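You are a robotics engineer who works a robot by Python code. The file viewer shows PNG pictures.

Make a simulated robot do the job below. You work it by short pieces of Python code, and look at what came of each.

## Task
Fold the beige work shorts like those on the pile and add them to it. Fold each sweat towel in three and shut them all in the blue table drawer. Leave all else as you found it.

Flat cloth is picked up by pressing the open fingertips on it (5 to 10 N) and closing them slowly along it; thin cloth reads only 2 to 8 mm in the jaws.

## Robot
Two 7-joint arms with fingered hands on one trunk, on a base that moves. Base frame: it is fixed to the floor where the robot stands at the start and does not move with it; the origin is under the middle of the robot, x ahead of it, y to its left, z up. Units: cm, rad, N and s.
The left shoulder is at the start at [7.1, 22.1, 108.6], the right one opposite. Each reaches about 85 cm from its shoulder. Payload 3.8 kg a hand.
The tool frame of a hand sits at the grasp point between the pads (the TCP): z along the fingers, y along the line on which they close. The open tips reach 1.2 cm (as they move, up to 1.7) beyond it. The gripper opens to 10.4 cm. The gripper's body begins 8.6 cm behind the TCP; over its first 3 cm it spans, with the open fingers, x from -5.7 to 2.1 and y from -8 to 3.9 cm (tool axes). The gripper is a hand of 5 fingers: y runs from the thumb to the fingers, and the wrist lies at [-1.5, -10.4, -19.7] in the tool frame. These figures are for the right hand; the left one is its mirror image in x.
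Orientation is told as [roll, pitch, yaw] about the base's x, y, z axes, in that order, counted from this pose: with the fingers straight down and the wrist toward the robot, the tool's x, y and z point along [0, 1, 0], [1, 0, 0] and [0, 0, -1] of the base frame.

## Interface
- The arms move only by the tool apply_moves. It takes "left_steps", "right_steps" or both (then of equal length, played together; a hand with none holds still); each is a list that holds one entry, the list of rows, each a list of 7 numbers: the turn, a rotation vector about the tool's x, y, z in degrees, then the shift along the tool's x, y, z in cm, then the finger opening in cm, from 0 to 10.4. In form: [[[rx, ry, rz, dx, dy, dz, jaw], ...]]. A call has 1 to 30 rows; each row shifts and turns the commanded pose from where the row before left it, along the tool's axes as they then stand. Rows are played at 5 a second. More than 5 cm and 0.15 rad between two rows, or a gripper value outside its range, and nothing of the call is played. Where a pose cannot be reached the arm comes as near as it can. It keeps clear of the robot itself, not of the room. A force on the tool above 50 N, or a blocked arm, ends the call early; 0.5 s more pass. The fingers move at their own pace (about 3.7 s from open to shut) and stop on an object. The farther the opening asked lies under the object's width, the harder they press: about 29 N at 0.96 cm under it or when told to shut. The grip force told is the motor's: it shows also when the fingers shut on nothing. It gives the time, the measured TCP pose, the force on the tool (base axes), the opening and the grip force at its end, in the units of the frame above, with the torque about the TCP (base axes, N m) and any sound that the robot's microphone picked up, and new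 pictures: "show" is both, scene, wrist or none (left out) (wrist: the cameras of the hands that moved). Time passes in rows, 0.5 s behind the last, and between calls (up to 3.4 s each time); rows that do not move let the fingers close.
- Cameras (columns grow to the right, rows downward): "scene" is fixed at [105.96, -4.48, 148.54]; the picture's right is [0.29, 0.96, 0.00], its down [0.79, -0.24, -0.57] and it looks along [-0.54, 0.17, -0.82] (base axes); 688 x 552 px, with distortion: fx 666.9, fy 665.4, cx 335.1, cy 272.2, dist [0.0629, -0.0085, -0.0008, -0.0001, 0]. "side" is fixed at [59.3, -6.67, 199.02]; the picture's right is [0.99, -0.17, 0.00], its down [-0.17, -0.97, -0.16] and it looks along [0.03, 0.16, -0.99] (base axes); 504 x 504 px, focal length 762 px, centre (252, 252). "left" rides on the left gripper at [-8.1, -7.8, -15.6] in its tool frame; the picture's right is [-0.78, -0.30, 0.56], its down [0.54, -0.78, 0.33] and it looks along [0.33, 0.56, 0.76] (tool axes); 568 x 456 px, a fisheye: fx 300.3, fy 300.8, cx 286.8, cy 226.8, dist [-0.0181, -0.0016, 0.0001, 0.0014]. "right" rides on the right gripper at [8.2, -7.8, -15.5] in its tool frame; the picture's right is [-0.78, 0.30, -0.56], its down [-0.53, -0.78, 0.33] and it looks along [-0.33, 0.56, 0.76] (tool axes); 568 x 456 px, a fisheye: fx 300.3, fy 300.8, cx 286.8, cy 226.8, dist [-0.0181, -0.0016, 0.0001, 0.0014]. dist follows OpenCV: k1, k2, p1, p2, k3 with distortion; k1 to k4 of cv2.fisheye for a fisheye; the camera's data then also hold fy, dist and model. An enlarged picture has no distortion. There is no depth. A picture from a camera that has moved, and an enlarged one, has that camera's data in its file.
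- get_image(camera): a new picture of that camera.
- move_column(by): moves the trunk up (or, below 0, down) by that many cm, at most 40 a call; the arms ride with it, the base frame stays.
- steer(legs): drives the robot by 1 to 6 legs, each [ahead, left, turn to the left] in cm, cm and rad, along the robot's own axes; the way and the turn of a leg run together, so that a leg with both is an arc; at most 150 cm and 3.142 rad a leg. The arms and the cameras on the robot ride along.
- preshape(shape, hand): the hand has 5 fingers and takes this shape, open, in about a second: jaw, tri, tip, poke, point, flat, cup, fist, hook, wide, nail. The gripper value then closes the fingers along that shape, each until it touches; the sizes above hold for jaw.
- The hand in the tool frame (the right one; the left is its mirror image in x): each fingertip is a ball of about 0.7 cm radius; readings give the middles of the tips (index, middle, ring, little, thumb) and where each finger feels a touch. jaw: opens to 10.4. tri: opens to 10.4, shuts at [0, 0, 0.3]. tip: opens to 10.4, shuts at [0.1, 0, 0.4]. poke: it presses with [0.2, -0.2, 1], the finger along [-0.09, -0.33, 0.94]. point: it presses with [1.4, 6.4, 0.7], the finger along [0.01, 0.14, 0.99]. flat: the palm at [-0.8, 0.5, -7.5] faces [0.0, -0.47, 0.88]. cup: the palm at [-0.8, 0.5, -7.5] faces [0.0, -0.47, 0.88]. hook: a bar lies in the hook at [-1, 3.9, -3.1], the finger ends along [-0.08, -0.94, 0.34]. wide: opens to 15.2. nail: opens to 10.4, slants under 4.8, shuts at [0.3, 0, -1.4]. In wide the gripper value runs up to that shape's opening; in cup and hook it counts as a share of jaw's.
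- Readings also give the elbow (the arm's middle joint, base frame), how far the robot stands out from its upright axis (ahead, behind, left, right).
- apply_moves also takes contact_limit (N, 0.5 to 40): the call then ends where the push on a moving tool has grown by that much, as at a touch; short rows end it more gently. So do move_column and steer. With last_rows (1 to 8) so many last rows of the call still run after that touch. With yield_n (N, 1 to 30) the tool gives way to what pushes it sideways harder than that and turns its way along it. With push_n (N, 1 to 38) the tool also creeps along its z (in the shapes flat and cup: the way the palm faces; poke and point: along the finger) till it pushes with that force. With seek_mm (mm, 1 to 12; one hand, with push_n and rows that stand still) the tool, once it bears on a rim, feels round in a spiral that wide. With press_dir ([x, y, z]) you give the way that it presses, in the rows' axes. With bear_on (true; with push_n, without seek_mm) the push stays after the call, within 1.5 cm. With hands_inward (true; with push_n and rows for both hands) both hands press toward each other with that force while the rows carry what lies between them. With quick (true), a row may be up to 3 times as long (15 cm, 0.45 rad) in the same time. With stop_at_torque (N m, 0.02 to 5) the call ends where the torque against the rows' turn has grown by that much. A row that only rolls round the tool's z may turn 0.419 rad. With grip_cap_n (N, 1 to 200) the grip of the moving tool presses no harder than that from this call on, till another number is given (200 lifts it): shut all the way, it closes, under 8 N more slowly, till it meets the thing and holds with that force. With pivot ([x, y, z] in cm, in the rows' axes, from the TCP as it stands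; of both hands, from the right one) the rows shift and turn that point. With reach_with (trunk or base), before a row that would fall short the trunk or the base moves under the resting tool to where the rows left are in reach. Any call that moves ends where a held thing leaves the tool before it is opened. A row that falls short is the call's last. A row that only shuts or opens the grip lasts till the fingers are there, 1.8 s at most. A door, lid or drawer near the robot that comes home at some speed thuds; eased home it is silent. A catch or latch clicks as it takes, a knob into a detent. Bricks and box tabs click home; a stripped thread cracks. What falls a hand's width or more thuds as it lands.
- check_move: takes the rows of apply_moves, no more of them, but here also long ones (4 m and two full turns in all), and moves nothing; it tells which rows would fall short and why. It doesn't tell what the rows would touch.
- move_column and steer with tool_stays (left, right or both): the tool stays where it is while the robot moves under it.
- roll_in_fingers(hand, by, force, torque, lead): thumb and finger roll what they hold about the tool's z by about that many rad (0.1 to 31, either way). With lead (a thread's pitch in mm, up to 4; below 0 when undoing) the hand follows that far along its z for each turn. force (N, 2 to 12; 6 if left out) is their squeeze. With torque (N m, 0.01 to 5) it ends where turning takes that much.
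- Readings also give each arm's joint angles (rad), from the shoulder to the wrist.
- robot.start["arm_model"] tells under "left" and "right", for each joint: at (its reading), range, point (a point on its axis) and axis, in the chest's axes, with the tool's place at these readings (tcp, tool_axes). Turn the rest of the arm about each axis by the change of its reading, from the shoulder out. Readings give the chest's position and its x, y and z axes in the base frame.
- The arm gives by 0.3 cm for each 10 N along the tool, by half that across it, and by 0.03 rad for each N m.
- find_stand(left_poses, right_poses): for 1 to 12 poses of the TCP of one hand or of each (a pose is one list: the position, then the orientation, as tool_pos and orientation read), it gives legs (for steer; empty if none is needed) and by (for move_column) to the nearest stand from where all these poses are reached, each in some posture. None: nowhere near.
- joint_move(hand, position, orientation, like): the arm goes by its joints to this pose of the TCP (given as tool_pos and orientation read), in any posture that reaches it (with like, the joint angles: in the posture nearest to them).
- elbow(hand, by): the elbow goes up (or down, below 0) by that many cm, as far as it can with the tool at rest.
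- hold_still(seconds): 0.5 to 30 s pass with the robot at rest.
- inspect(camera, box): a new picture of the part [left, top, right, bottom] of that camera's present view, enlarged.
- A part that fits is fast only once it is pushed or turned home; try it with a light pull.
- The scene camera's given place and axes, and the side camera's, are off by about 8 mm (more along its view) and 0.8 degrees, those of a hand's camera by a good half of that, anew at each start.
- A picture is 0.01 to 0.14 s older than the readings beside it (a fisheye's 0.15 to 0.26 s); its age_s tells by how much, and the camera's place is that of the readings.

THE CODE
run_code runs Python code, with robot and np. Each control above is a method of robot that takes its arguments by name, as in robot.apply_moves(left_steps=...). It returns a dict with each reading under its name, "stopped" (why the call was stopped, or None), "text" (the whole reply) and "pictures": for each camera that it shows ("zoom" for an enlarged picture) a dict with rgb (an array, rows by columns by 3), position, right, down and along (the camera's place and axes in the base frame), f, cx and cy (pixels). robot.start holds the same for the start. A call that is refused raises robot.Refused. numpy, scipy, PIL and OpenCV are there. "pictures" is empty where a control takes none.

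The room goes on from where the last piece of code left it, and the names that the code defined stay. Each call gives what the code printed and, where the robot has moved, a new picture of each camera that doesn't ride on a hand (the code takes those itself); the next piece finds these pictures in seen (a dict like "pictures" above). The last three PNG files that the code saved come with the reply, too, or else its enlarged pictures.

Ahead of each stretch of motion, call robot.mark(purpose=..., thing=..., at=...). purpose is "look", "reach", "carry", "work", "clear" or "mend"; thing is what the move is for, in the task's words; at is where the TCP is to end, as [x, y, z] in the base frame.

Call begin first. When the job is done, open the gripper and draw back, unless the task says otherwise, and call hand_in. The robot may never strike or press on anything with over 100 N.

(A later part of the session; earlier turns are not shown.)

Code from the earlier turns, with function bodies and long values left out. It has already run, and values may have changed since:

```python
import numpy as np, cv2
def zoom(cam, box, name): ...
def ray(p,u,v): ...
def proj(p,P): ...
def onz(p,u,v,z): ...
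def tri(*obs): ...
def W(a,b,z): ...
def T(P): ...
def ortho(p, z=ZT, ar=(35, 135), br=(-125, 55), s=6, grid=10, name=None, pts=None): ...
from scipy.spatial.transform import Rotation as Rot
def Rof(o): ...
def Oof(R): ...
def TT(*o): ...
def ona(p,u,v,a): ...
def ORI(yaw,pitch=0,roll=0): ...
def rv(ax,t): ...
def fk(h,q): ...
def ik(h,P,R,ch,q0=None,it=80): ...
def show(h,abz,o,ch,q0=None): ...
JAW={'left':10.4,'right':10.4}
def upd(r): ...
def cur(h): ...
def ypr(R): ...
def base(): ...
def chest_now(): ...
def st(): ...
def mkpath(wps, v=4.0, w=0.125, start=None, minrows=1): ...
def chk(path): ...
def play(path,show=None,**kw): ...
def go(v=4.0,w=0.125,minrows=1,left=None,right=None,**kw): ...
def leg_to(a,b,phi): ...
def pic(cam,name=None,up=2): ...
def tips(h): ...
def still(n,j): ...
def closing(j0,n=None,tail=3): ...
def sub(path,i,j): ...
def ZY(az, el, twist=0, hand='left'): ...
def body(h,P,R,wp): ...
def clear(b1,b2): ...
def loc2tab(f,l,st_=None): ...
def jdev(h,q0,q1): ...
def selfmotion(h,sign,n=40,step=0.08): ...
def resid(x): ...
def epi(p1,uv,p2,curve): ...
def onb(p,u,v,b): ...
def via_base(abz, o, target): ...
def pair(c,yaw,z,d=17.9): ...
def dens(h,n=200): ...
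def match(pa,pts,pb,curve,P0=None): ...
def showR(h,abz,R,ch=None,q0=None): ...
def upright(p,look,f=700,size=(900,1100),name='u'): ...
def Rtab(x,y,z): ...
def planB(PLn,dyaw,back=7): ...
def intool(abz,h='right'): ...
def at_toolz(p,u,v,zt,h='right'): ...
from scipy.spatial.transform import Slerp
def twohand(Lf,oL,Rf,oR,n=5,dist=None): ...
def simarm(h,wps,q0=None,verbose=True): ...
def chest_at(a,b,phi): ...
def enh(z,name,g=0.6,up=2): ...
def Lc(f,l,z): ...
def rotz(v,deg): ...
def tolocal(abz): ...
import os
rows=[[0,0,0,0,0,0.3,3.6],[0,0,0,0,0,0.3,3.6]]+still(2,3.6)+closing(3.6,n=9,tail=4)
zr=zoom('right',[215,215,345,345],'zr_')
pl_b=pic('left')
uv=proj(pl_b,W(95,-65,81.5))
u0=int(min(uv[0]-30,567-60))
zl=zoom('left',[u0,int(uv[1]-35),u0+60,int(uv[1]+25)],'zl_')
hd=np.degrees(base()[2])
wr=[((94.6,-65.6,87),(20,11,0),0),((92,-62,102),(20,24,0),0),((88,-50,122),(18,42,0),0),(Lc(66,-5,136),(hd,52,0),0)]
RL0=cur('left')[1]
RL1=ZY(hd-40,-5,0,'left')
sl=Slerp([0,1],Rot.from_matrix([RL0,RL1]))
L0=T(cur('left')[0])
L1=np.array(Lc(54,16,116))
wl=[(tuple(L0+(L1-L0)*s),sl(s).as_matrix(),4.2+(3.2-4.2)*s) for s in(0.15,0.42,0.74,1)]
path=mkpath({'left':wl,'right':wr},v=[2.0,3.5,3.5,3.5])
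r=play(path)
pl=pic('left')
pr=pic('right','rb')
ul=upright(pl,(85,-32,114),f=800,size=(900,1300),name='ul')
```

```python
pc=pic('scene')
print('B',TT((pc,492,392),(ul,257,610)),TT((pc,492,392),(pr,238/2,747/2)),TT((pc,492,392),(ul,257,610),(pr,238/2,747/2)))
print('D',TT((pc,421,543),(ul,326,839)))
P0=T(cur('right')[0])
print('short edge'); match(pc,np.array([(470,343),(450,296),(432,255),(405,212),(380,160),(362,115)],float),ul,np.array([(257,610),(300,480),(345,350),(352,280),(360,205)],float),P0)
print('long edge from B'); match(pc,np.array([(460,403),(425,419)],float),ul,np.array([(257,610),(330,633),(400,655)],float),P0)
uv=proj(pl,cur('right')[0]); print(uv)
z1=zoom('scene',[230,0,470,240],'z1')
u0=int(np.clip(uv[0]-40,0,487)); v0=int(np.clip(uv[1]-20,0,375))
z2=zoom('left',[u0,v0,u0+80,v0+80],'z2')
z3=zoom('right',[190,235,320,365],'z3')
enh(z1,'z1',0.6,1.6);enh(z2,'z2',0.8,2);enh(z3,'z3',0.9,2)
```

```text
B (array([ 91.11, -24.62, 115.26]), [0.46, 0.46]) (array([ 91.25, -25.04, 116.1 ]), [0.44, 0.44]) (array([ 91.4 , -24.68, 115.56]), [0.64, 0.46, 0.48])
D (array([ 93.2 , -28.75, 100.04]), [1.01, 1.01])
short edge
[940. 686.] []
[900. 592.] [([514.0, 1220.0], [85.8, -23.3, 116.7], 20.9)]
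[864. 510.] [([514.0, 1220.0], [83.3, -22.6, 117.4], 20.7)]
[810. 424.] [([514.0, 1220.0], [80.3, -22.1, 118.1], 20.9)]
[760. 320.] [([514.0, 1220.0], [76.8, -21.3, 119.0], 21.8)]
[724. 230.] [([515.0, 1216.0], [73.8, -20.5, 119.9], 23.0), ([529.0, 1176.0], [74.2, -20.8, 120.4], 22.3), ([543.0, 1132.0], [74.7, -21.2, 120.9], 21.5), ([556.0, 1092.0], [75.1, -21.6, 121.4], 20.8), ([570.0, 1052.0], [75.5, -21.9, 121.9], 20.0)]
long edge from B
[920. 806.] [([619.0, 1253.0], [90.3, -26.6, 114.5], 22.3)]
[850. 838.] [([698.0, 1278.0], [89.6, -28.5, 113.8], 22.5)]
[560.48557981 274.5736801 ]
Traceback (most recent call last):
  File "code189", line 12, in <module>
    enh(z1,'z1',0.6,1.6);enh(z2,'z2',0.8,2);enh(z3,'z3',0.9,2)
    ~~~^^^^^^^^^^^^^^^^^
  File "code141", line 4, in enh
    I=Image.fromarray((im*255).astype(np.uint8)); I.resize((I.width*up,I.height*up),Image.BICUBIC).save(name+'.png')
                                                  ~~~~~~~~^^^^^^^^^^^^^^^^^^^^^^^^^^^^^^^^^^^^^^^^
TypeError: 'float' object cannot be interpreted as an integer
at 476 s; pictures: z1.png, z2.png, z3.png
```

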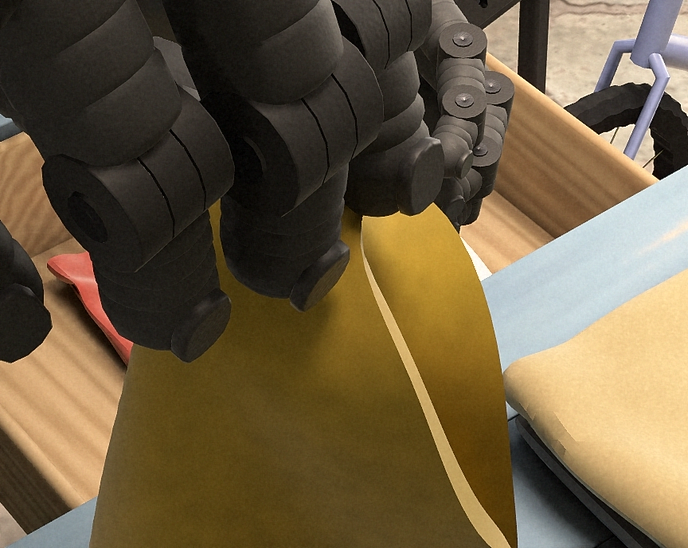

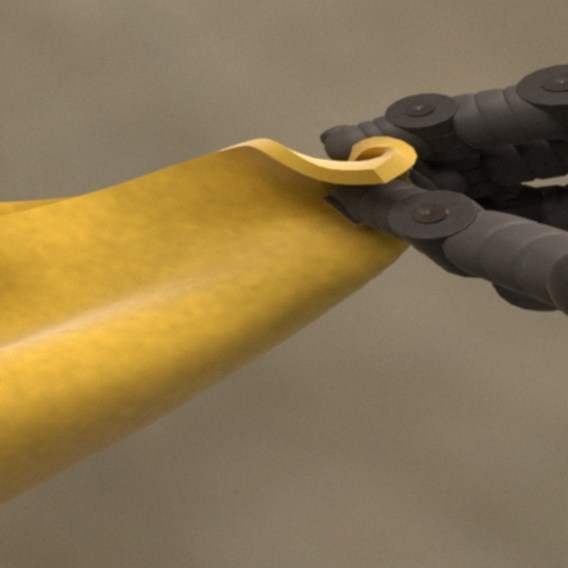

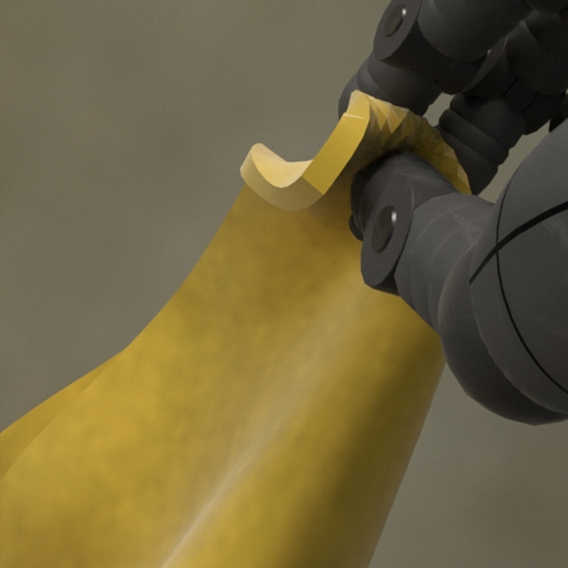

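```python
robot.mark(purpose='reach',thing='yellow sweat towel, second corner',at=list(W(77,-27,117)))
wr=[((80,-33.5,135.7),(77,52,0),0)]
wl=[((69.6,-17.6,117.3),ZY(-46,-5,0,'left'),3.2)]
path=mkpath({'left':wl,'right':wr},v=3.0,w=0.10)
print(chk(path)); simarm('right',wr); simarm('left',wl)
if chk(path)[1].startswith('every'):
    r=play(path); st()
    pl=pic('left'); pr=pic('right'); pc=pic('scene'); ps=pic('side','side0')
    ul=upright(pl,(77,-28,118),f=900,size=(1000,1100),name='ul')
```

```text
(11, 'every row is in reach\nleft fingertips at the last pose, as now bent (base frame): [[72.9, 9.5, 117.8], [72.8, 9.6, 116.1], [72.3, 9.9, 114.5], [71.2, 10.7, 113.2], [70.7, 5.3, 117.3]]\nright fingertips at the last pose, as now bent (base frame): [[85.8, -2.6, 136.5], [87.6, -2.4, 136.5], [89.2, -2.7, 136.7], [90.9, -3.4, 137.2], [86.6, -3.7, 135.6]]')
right [ 80.  -33.5 135.7] err 0.00 [ 1.34  0.5  -0.53  1.42  1.71 -0.93 -0.47] elbow [ 57.9 -71.1 117.6] wrist [ 76.5 -55.2 139.6]
left [ 69.6 -17.6 117.3] err 0.01 [ 0.28  0.51 -0.08  2.19  0.64 -0.76  1.56] elbow [21.7 -7.5 98.5] wrist [ 48.3 -10.6 117.5]
t 479.2 stopped None base [ 20.83 -44.95   0.28] chest [ 19.7  -45.51 123.12] travel [-30.2, 15.4]
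  left [ 69.64 -17.59 117.29] [ 44.   -0.1 -85.2] gap 3.24 gf 0.1 F [ 0.66 -0.24 -0.3 ] elb [22. -8. 98.] q [ 0.27  0.5  -0.08  2.19  0.64 -0.76  1.55]
  right [ 79.97 -33.41 135.76] [77.2 52.  -0.2] gap 0.84 gf 16.2 F [ 1.15  0.22 -0.7 ] elb [ 58. -68. 116.] q [ 1.28  0.39 -0.37  1.42  1.56 -1.04 -0.46]
at 480 s; pictures: scene, side, side0.png, ul.png
```

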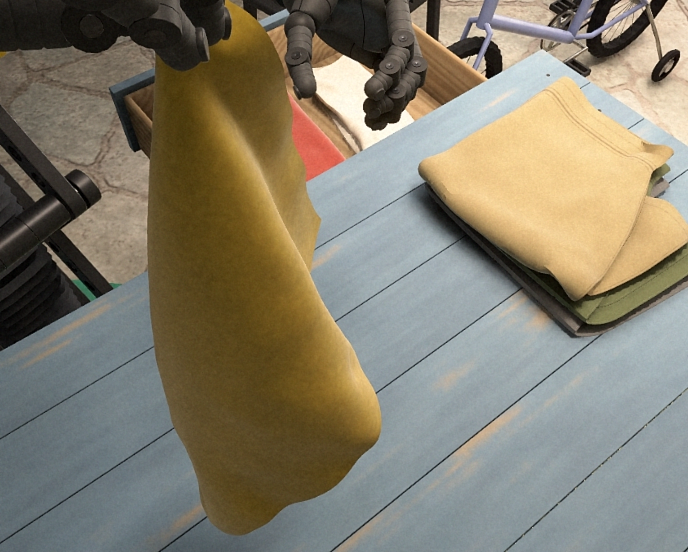

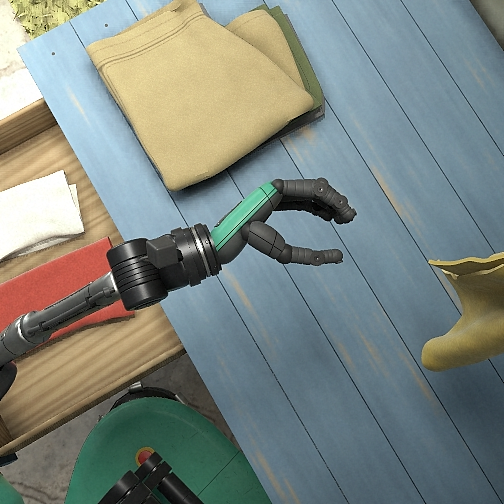

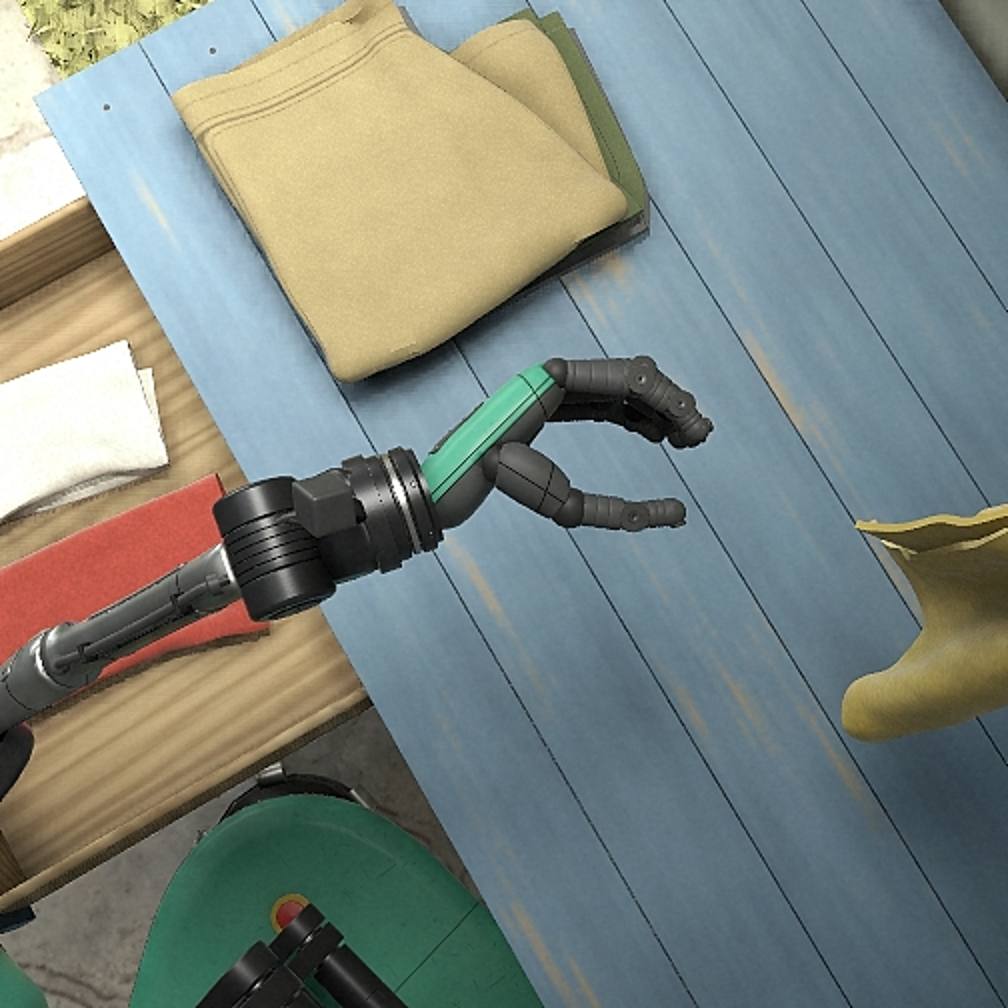

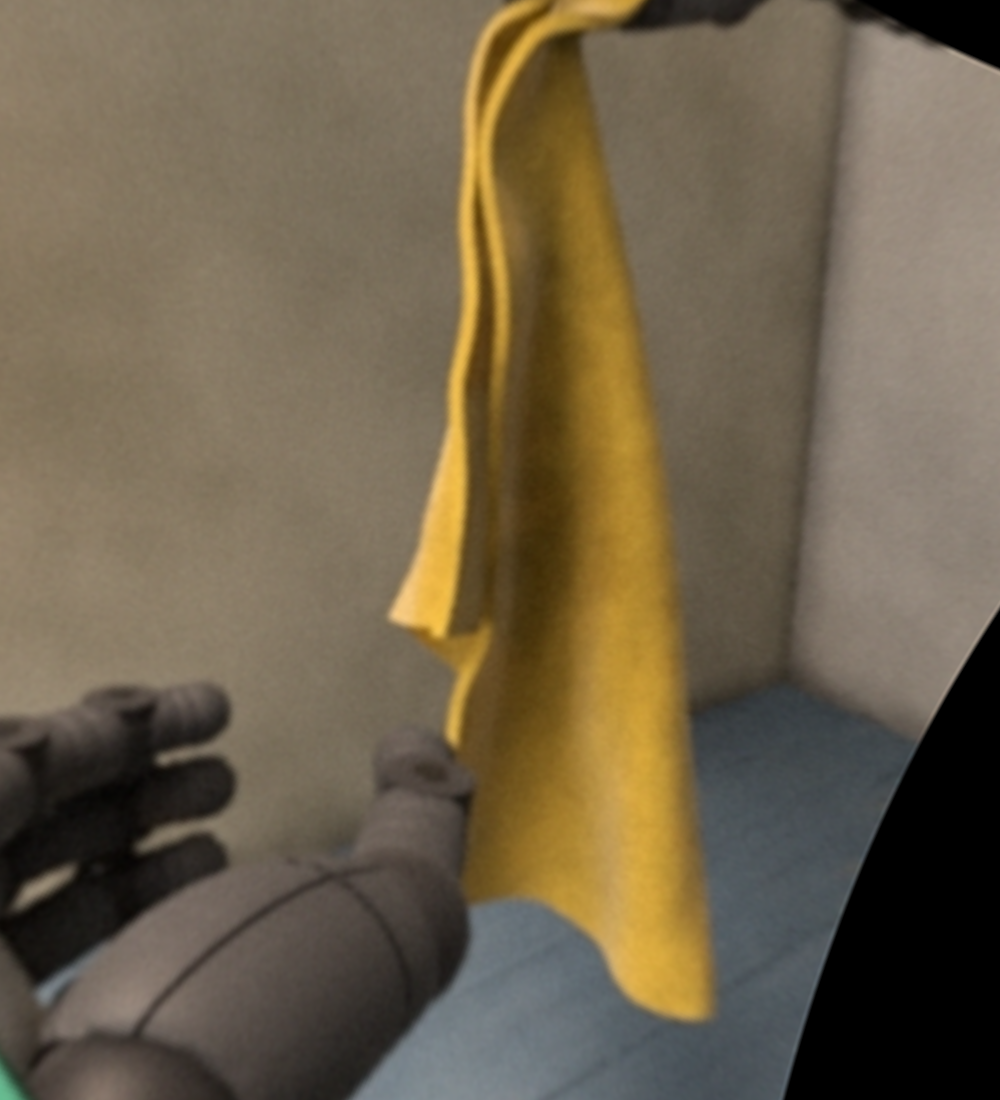

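```python
z1=zoom('side',[404,215,504,315],'z1'); enh(z1,'z1',0.8,2)
uv=proj(pl,W(76,-26,116.5)); print(uv)
z2=zoom('left',[int(uv[0]-55),int(uv[1]-55),int(uv[0]+55),int(uv[1]+55)],'z2'); enh(z2,'z2',0.8,2)
z3=zoom('scene',[230,100,430,340],'z3'); enh(z3,'z3',0.7,2)
print(TT((ps,857/2,525/2),(ul,441,637)), TT((ps,857/2,525/2),(pc,320,219)),TT((ul,441,637),(pc,320,219)))
print(tips('left'))
for t in tips('left'): print(proj(ps,W(*t))*2)
```

```text
[355.60631505 313.58194467]
(array([ 76.58, -25.57, 115.64]), [0.08, 0.08]) (array([ 76.39, -25.67, 116.11]), [0.03, 0.03]) (array([ 76.24, -25.44, 115.8 ]), [0.13, 0.13])
[array([ 71.57, -16.38, 117.88]), array([ 71.53, -16.24, 116.2 ]), array([ 71.23, -15.8 , 114.53]), array([ 70.45, -14.63, 113.2 ]), array([ 68.17, -19.45, 117.24])]
[698.91256967 418.12967872]
[693.18051546 422.95278284]
[681.03457398 425.30235611]
[656.33062015 419.63136337]
[673.0929307  498.89921132]
at 483 s; pictures: z1.png, z2.png, z3.png
```

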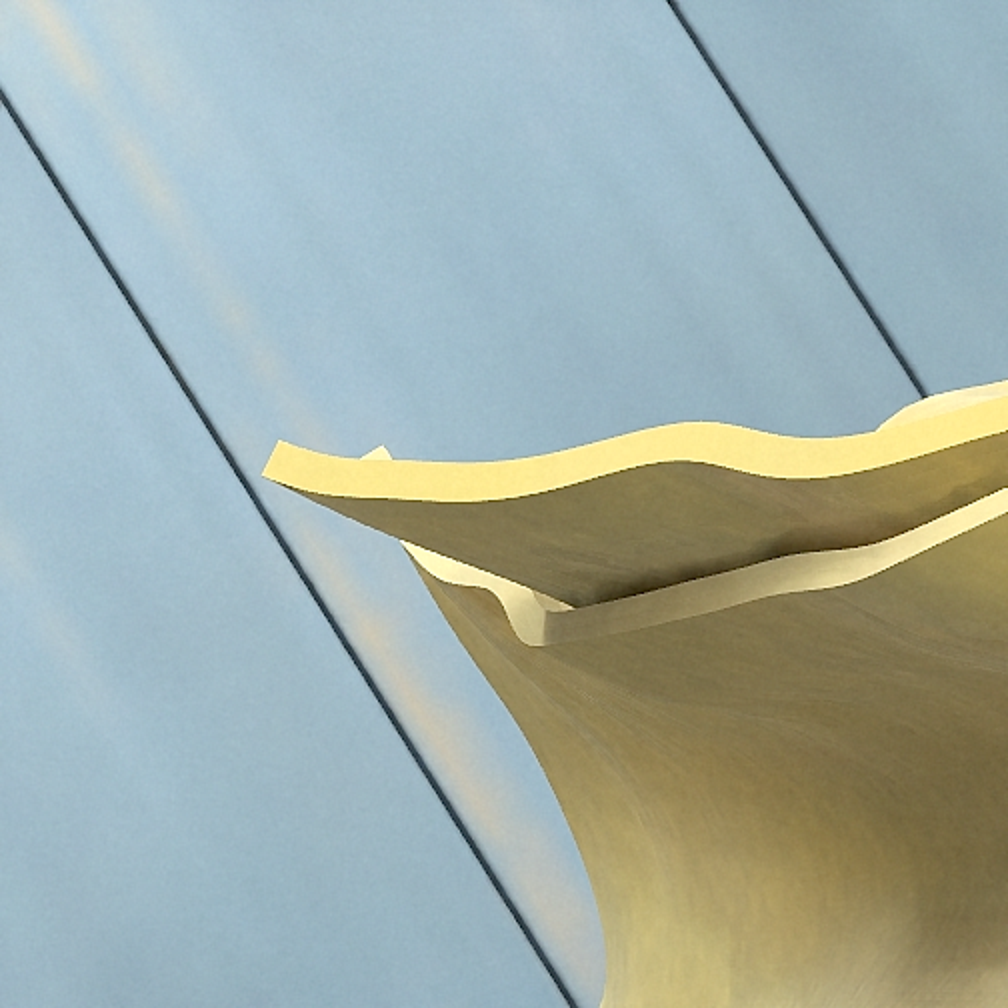

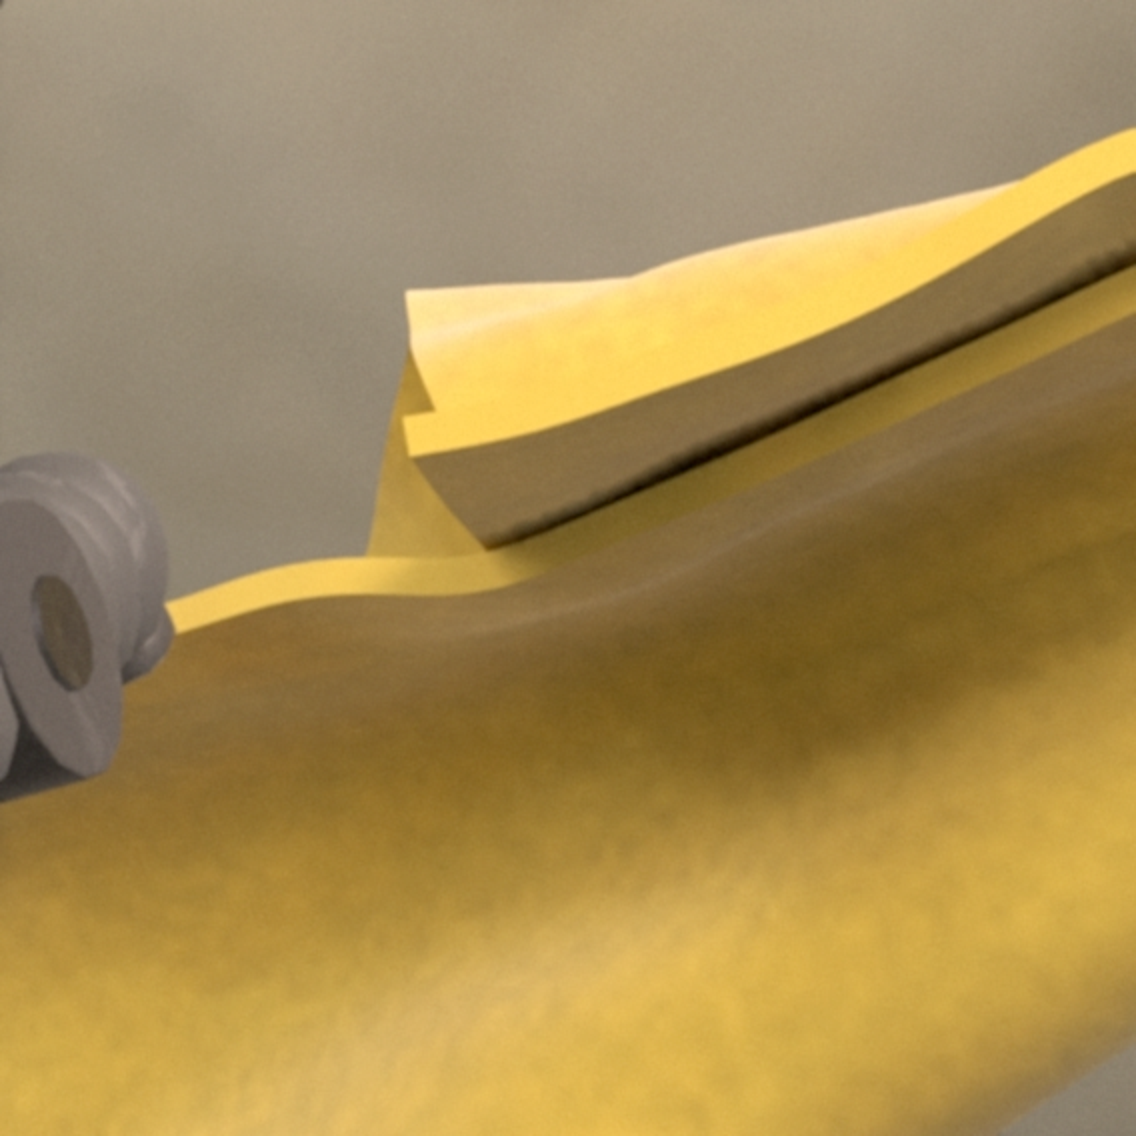

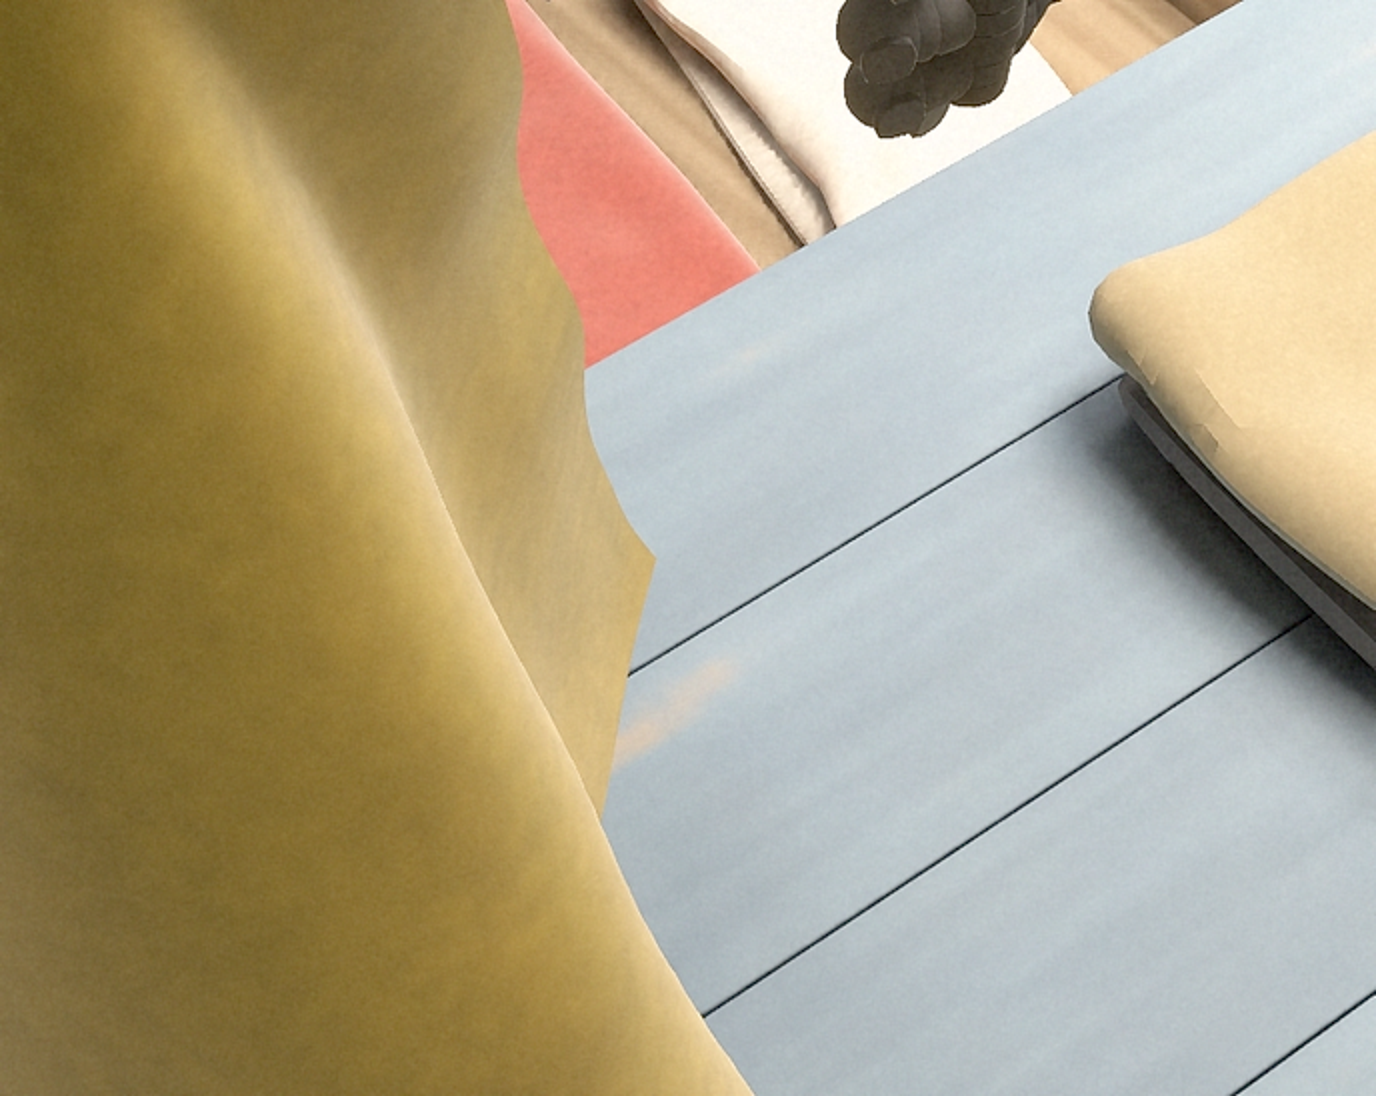

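```python
B=TT((z1,270/2,460/2),(z2,407/2,436/2))[0]; print(B, TT((z1,270/2,460/2),(z3,655/2,557/2)))
match(z1,np.array([(330,505),(450,555),(575,605)])/2,z2,np.array([(412,456),(487,547),(520,587)])/2,B)
match(z1,np.array([(350,478),(450,482),(560,467),(690,442)])/2,z2,np.array([(407,436),(520,420),(640,385),(780,335),(900,280),(1020,205),(1136,150)])/2,B)
print('near layer edge')
match(z1,np.array([(440,570),(500,600),(540,628),(640,610),(760,580)])/2,z2,np.array([(170,615),(300,580),(400,577),(480,572),(560,545),(700,480),(900,385),(1136,290)])/2,B)
```

```text
, 0.9), ([449.0, 501.0], [77.3, -26.3, 115.4], 1.0), ([451.0, 503.0], [77.3, -26.3, 115.4], 0.9), ([452.0, 505.0], [77.2, -26.3, 115.4], 1.0), ([453.0, 506.0], [77.2, -26.3, 115.4], 1.0)]
[450. 555.] [([451.0, 503.0], [78.4, -27.3, 114.7], 2.5), ([452.0, 505.0], [78.4, -27.3, 114.7], 2.5), ([453.0, 506.0], [78.4, -27.3, 114.7], 2.5), ([455.0, 508.0], [78.4, -27.3, 114.8], 2.5), ([456.0, 509.0], [78.4, -27.3, 114.8], 2.5), ([457.0, 511.0], [78.4, -27.3, 114.8], 2.5), ([459.0, 513.0], [78.4, -27.3, 114.8], 2.5), ([460.0, 514.0], [78.4, -27.3, 114.8], 2.5), ([461.0, 515.0], [78.4, -27.3, 114.8], 2.5), ([462.0, 517.0], [78.4, -27.4, 114.8], 2.5), ([464.0, 519.0], [78.4, -27.4, 114.8], 2.5), ([465.0, 521.0], [78.3, -27.4, 114.8], 2.5), ([466.0, 522.0], [78.3, -27.4, 114.8], 2.5), ([467.0, 523.0], [78.3, -27.4, 114.8], 2.5), ([469.0, 525.0], [78.3, -27.4, 114.8], 2.5), ([470.0, 526.0], [78.3, -27.4, 114.8], 2.5), ([471.0, 528.0], [78.3, -27.4, 114.8], 2.5), ([473.0, 530.0], [78.3, -27.4, 114.8], 2.5), ([474.0, 531.0], [78.3, -27.4, 114.9], 2.5), ([475.0, 532.0], [78.3, -27.4, 114.9], 2.5), ([477.0, 534.0], [78.3, -27.4, 114.9], 2.5), ([478.0, 536.0], [78.3, -27.4, 114.9], 2.5), ([479.0, 538.0], [78.2, -27.5, 114.9],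 2.5), ([480.0, 539.0], [78.2, -27.5, 114.9], 2.5), ([481.0, 540.0], [78.2, -27.5, 114.9], 2.5)]
[575. 605.] [([478.0, 536.0], [79.5, -28.5, 114.2], 4.2), ([479.0, 538.0], [79.5, -28.5, 114.2], 4.2), ([480.0, 539.0], [79.5, -28.5, 114.2], 4.2), ([481.0, 540.0], [79.5, -28.5, 114.2], 4.2), ([483.0, 542.0], [79.5, -28.5, 114.2], 4.2), ([484.0, 544.0], [79.5, -28.5, 114.2], 4.2), ([485.0, 545.0], [79.5, -28.5, 114.2], 4.2), ([486.0, 546.0], [79.4, -28.5, 114.2], 4.2), ([487.0, 548.0], [79.4, -28.5, 114.2], 4.2), ([489.0, 549.0], [79.4, -28.5, 114.3], 4.1), ([490.0, 551.0], [79.4, -28.5, 114.3], 4.2), ([491.0, 552.0], [79.4, -28.5, 114.3], 4.1), ([492.0, 553.0], [79.4, -28.6, 114.3], 4.2), ([494.0, 555.0], [79.4, -28.6, 114.3], 4.1), ([495.0, 557.0], [79.4, -28.6, 114.3], 4.1), ([496.0, 558.0], [79.4, -28.6, 114.3], 4.2), ([498.0, 560.0], [79.4, -28.6, 114.3], 4.1), ([499.0, 561.0], [79.4, -28.6, 114.3], 4.1), ([500.0, 563.0], [79.4, -28.6, 114.3], 4.1), ([501.0, 564.0], [79.3, -28.6, 114.3], 4.1), ([503.0, 566.0], [79.3, -28.6, 114.3], 4.1), ([504.0, 567.0], [79.3, -28.6, 114.4], 4.1), ([505.0, 569.0], [79.3, -28.6, 114.4], 4.1), ([506.0, 571.0], [79.3, -28.6, 114.4], 4.1), ([508.0, 572.0], [79.3, -28.6, 114.4], 4.1)]
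[350. 478.] [([431.0, 433.0], [77.7, -26.0, 115.5], 0.9), ([442.0, 431.0], [77.7, -26.0, 115.6], 0.9), ([454.0, 429.0], [77.6, -26.0, 115.8], 0.9), ([462.0, 428.0], [77.6, -26.0, 115.8], 0.9), ([474.0, 427.0], [77.5, -26.0, 116.0], 0.9), ([486.0, 425.0], [77.5, -26.0, 116.1], 1.0), ([497.0, 423.0], [77.4, -26.0, 116.3], 1.0), ([505.0, 422.0], [77.4, -26.1, 116.4], 1.1), ([517.0, 420.0], [77.4, -26.1, 116.5], 1.2), ([555.0, 410.0], [77.2, -26.1, 117.0], 1.6), ([612.0, 393.0], [77.0, -26.1, 117.7], 2.2)]
[450. 482.] [([423.0, 434.0], [78.8, -26.6, 114.8], 2.3), ([435.0, 432.0], [78.8, -26.6, 115.0], 2.2), ([446.0, 430.0], [78.7, -26.6, 115.2], 2.1), ([454.0, 429.0], [78.7, -26.6, 115.3], 2.1), ([466.0, 428.0], [78.6, -26.6, 115.4], 2.0), ([474.0, 427.0], [78.6, -26.6, 115.5], 2.0), ([486.0, 425.0], [78.6, -26.6, 115.7], 2.0), ([497.0, 423.0], [78.5, -26.6, 115.8], 1.9), ([505.0, 422.0], [78.5, -26.6, 115.9], 1.9), ([517.0, 420.0], [78.4, -26.6, 116.1], 1.9), ([548.0, 412.0], [78.3, -26.7, 116.5], 2.0), ([601.0, 396.0], [78.1, -26.7, 117.2], 2.3)]
[560. 467.] [([407.0, 436.0], [80.2, -27.1, 114.1], 3.9), ([419.0, 434.0], [80.1, -27.1, 114.3], 3.8), ([427.0, 433.0], [80.1, -27.2, 114.4], 3.7), ([438.0, 432.0], [80.0, -27.2, 114.5], 3.6), ([446.0, 430.0], [80.0, -27.2, 114.6], 3.6), ([458.0, 429.0], [79.9, -27.2, 114.8], 3.5), ([466.0, 428.0], [79.9, -27.2, 114.9], 3.4), ([478.0, 426.0], [79.8, -27.2, 115.1], 3.4), ([486.0, 425.0], [79.8, -27.2, 115.2], 3.3), ([497.0, 423.0], [79.7, -27.2, 115.3], 3.2), ([509.0, 422.0], [79.7, -27.2, 115.5], 3.2), ([517.0, 420.0], [79.6, -27.2, 115.6], 3.2), ([555.0, 410.0], [79.4, -27.2, 116.1], 3.1), ([612.0, 393.0], [79.2, -27.2, 116.9], 3.1)]
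[690. 442.] [([407.0, 436.0], [81.7, -27.8, 113.4], 5.7), ([665.0, 376.0], [80.4, -27.8, 117.2], 4.4), ([718.0, 357.0], [80.1, -27.8, 117.9], 4.6), ([770.0, 339.0], [79.9, -27.8, 118.6], 4.8), ([792.0, 330.0], [79.8, -27.8, 118.8], 4.9), ([806.0, 323.0], [79.8, -27.8, 119.0], 5.0), ([821.0, 316.0], [79.7, -27.8, 119.2], 5.1), ([835.0, 310.0], [79.7, -27.8, 119.4], 5.2), ([850.0, 303.0], [79.6, -27.8, 119.6], 5.3), ([868.0, 295.0], [79.5, -27.8, 119.8], 5.5), ([882.0, 288.0], [79.5, -27.7, 120.0], 5.6), ([896.0, 282.0], [79.4, -27.7, 120.2], 5.7), ([907.0, 276.0], [79.4, -27.7, 120.3], 5.8), ([914.0, 272.0], [79.4, -27.7, 120.4], 5.9), ([920.0, 267.0], [79.3, -27.7, 120.5], 5.9), ([927.0, 263.0], [79.3, -27.7, 120.6], 6.0), ([934.0, 259.0], [79.3, -27.7, 120.7], 6.0), ([940.0, 255.0], [79.3, -27.7, 120.8], 6.1)]
near layer edge
[440. 570.] [([170.0, 615.0], [79.6, -27.4, 110.2], 6.2), ([180.0, 612.0], [79.5, -27.4, 110.4], 6.1), ([220.0, 602.0], [79.3, -27.4, 111.1], 5.4), ([255.0, 592.0], [79.1, -27.4, 111.6], 4.9), ([295.0, 581.0], [78.9, -27.4, 112.3], 4.3), ([305.0, 580.0], [78.9, -27.4, 112.4], 4.2), ([326.0, 579.0], [78.8, -27.5, 112.7], 3.9), ([352.0, 578.0], [78.7, -27.5, 113.1], 3.7), ([372.0, 578.0], [78.6, -27.5, 113.3], 3.4), ([393.0, 577.0], [78.5, -27.5, 113.6], 3.2), ([408.0, 576.0], [78.4, -27.6, 113.8], 3.1), ([424.0, 576.0], [78.3, -27.6, 114.0], 3.0), ([486.0, 570.0], [78.0, -27.6, 114.8], 2.5), ([540.0, 552.0], [77.8, -27.6, 115.6], 2.3), ([569.0, 541.0], [77.7, -27.6, 116.0], 2.3), ([583.0, 535.0], [77.6, -27.6, 116.2], 2.3), ([597.0, 528.0], [77.6, -27.6, 116.4], 2.3), ([606.0, 524.0], [77.6, -27.6, 116.5], 2.4), ([620.0, 517.0], [77.5, -27.6, 116.7], 2.4)]
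[500. 600.] [([357.0, 578.0], [79.2, -28.0, 112.7], 4.5), ([383.0, 578.0], [79.1, -28.0, 113.1], 4.2), ([403.0, 577.0], [79.0, -28.1, 113.4], 4.0), ([419.0, 576.0], [78.9, -28.1, 113.6], 3.8), ([434.0, 575.0], [78.8, -28.1, 113.8], 3.7), ([450.0, 574.0], [78.8, -28.1, 114.0], 3.6), ([465.0, 573.0], [78.7, -28.1, 114.2], 3.5), ([481.0, 572.0], [78.6, -28.1, 114.4], 3.4)]
[540. 628.] [([450.0, 574.0], [79.2, -28.5, 113.8], 4.2), ([465.0, 573.0], [79.1, -28.5, 114.0], 4.1), ([481.0, 572.0], [79.0, -28.5, 114.2], 3.9)]
[640. 610.] [([362.0, 578.0], [80.8, -29.0, 112.0], 6.3), ([393.0, 577.0], [80.6, -29.0, 112.4], 6.0), ([414.0, 576.0], [80.5, -29.0, 112.7], 5.8), ([429.0, 575.0], [80.4, -29.0, 113.0], 5.6), ([450.0, 574.0], [80.3, -29.0, 113.2], 5.4), ([465.0, 573.0], [80.2, -29.0, 113.5], 5.3), ([481.0, 572.0], [80.1, -29.0, 113.7], 5.1)]
[760. 580.] [([170.0, 615.0], [83.5, -29.6, 107.8], 10.9), ([185.0, 611.0], [83.4, -29.6, 108.1], 10.6), ([215.0, 603.0], [83.2, -29.5, 108.7], 10.1), ([250.0, 593.0], [82.9, -29.5, 109.4], 9.5), ([290.0, 583.0], [82.7, -29.5, 110.1], 8.9), ([315.0, 580.0], [82.5, -29.5, 110.5], 8.5), ([341.0, 579.0], [82.4, -29.5, 111.0], 8.2), ([495.0, 567.0], [81.4, -29.6, 113.4], 6.5), ([540.0, 552.0], [81.2, -29.6, 114.0], 6.1), ([569.0, 541.0], [81.1, -29.6, 114.5], 5.9), ([578.0, 537.0], [81.0, -29.6, 114.7], 5.8), ([587.0, 532.0], [81.0, -29.6, 114.8], 5.8), ([601.0, 526.0], [80.9, -29.5, 115.0], 5.7), ([611.0, 521.0], [80.9, -29.5, 115.2], 5.6), ([620.0, 517.0], [80.8, -29.5, 115.3], 5.6), ([634.0, 511.0], [80.8, -29.5, 115.6], 5.5), ([644.0, 506.0], [80.7, -29.5, 115.7], 5.5), ([658.0, 500.0], [80.7, -29.5, 115.9], 5.5), ([667.0, 495.0], [80.6, -29.5, 116.1], 5.4), ([676.0, 491.0], [80.6, -29.4, 116.2], 5.4), ([691.0, 484.0], [80.5, -29.4, 116.4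], 5.4), ([700.0, 480.0], [80.5, -29.4, 116.6], 5.4), ([714.0, 473.0], [80.4, -29.4, 116.8], 5.4), ([723.0, 469.0], [80.4, -29.4, 116.9], 5.4), ([737.0, 462.0], [80.3, -29.4, 117.1], 5.4), ([747.0, 458.0], [80.3, -29.4, 117.2], 5.4), ([756.0, 453.0], [80.2, -29.4, 117.4], 5.4), ([770.0, 447.0], [80.2, -29.3, 117.6], 5.4)]
at 483 s; pictures: none, as the robot has not moved
```

```python
robot.mark(purpose='reach',thing='yellow sweat towel, second corner',at=list(W(78.9,-26.9,116.9)))
RL=ZY(-47,-5,0,'left')
wl=[((75,-22.8,117.1),RL,3.2),((78.9,-26.9,116.9),RL,3.0)]
path=mkpath({'left':wl},v=[3.0,1.8])
print(chk(path)[1][:40]); simarm('left',wl)
r=play(path); st()
z1=zoom('side',[384,200,504,320],'z1'); enh(z1,'z1',0.8,2)
z2=zoom('left',[240,215,370,345],'z2'); enh(z2,'z2',0.8,2)
```

```text
every row is in reach
left fingertips at
left [ 75.  -22.8 117.1] err 0.00 [ 0.44  0.35 -0.26  2.04  0.46 -0.77  1.59] elbow [ 27.5 -10.7  98.2] wrist [ 53.9 -15.4 117.3]
left [ 78.9 -26.9 116.9] err 0.01 [ 0.54  0.21 -0.36  1.91  0.33 -0.75  1.61] elbow [ 31.1 -14.   98.6] wrist [ 57.8 -19.6 117.1]
t 484.1 stopped None base [ 20.83 -44.95   0.28] chest [ 19.72 -45.54 123.1 ] travel [-30.2, 15.4]
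  left [ 78.93 -27.01 116.84] [ 42.9  -0.2 -84.9] gap 3.0 gf 0.1 F [ 0.59 -0.43 -1.  ] elb [ 31. -14.  98.] q [ 0.53  0.2  -0.35  1.91  0.33 -0.76  1.6 ]
  right [ 79.99 -33.43 135.76] [77.  52.  -0.2] gap 0.84 gf 15.8 F [ 0.89  0.1  -0.7 ] elb [ 58. -68. 116.] q [ 1.28  0.39 -0.37  1.42  1.56 -1.04 -0.46]
at 485 s; pictures: scene, side, z1.png, z2.png
```

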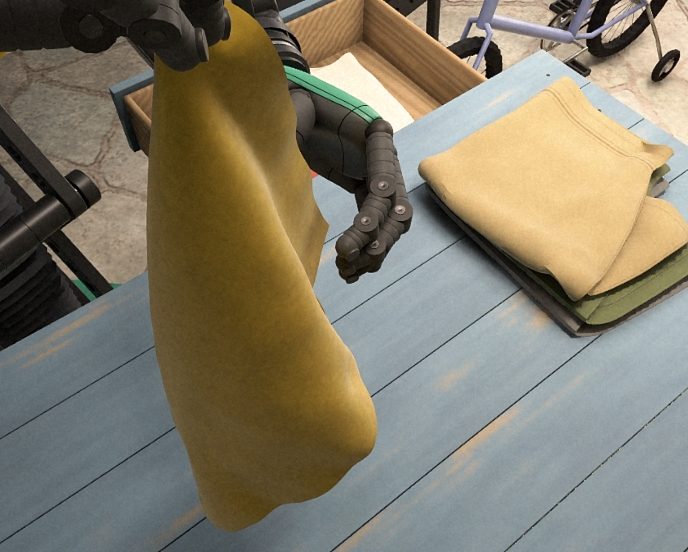

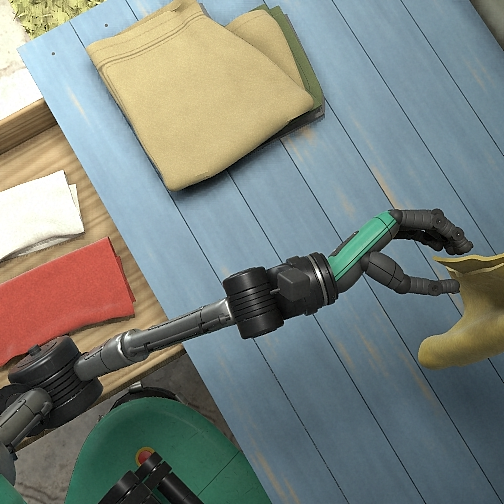

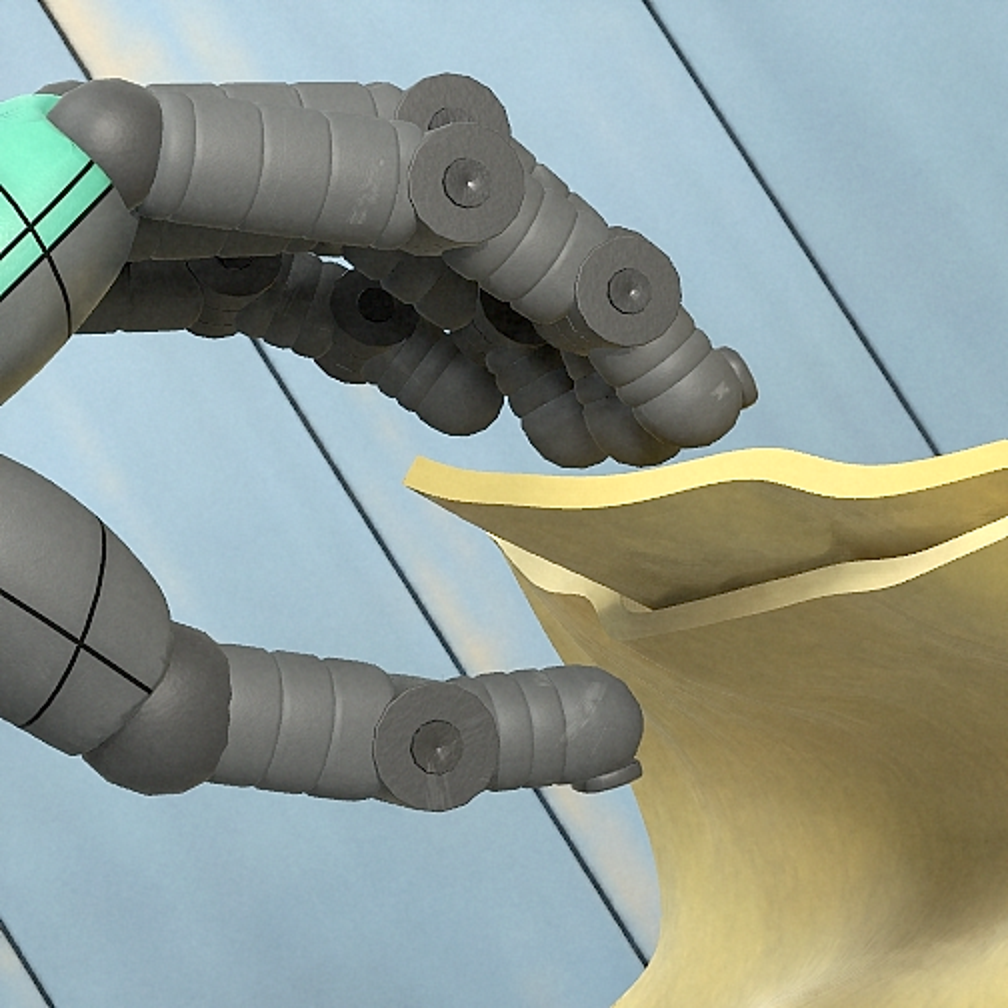

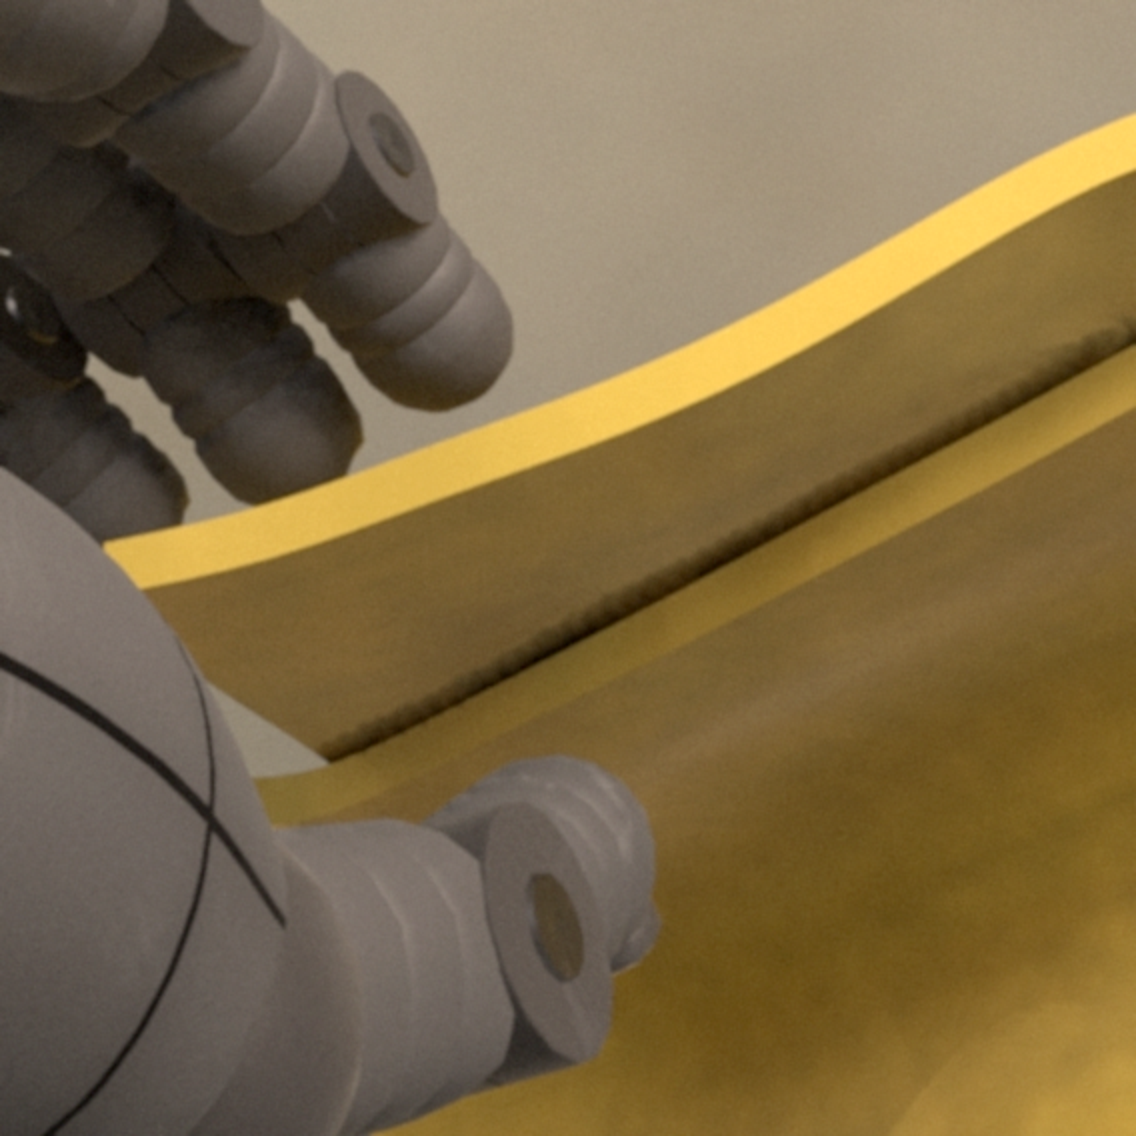

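```python
rows=closing(3.0,n=7,tail=3)
for k in range(3): rows[k][4]=0.15; rows[k][5]=-0.07
r=upd(robot.apply_moves(left_steps=[rows],grip_cap_n=16)); JAW['left']=0; st()
z1=zoom('side',[384,200,504,320],'z1'); enh(z1,'z1',0.8,2)
z2=zoom('left',[240,215,370,345],'z2'); enh(z2,'z2',0.8,2)
```

```text
t 488.2 stopped None base [ 20.83 -44.95   0.28] chest [ 19.71 -45.53 123.1 ] travel [-30.2, 15.4]
  left [ 79.1  -26.44 116.83] [ 43.   -0.2 -84.9] gap 0.3 gf 16.5 F [ 0.93 -0.66 -0.7 ] elb [ 31. -14.  99.] q [ 0.54  0.21 -0.34  1.9   0.35 -0.76  1.59]
  right [ 79.98 -33.42 135.76] [77.  52.  -0.2] gap 0.84 gf 16.4 F [ 0.83  0.23 -0.8 ] elb [ 58. -68. 116.] q [ 1.28  0.39 -0.37  1.42  1.56 -1.04 -0.46]
at 489 s; pictures: scene, side, z1.png, z2.png
```

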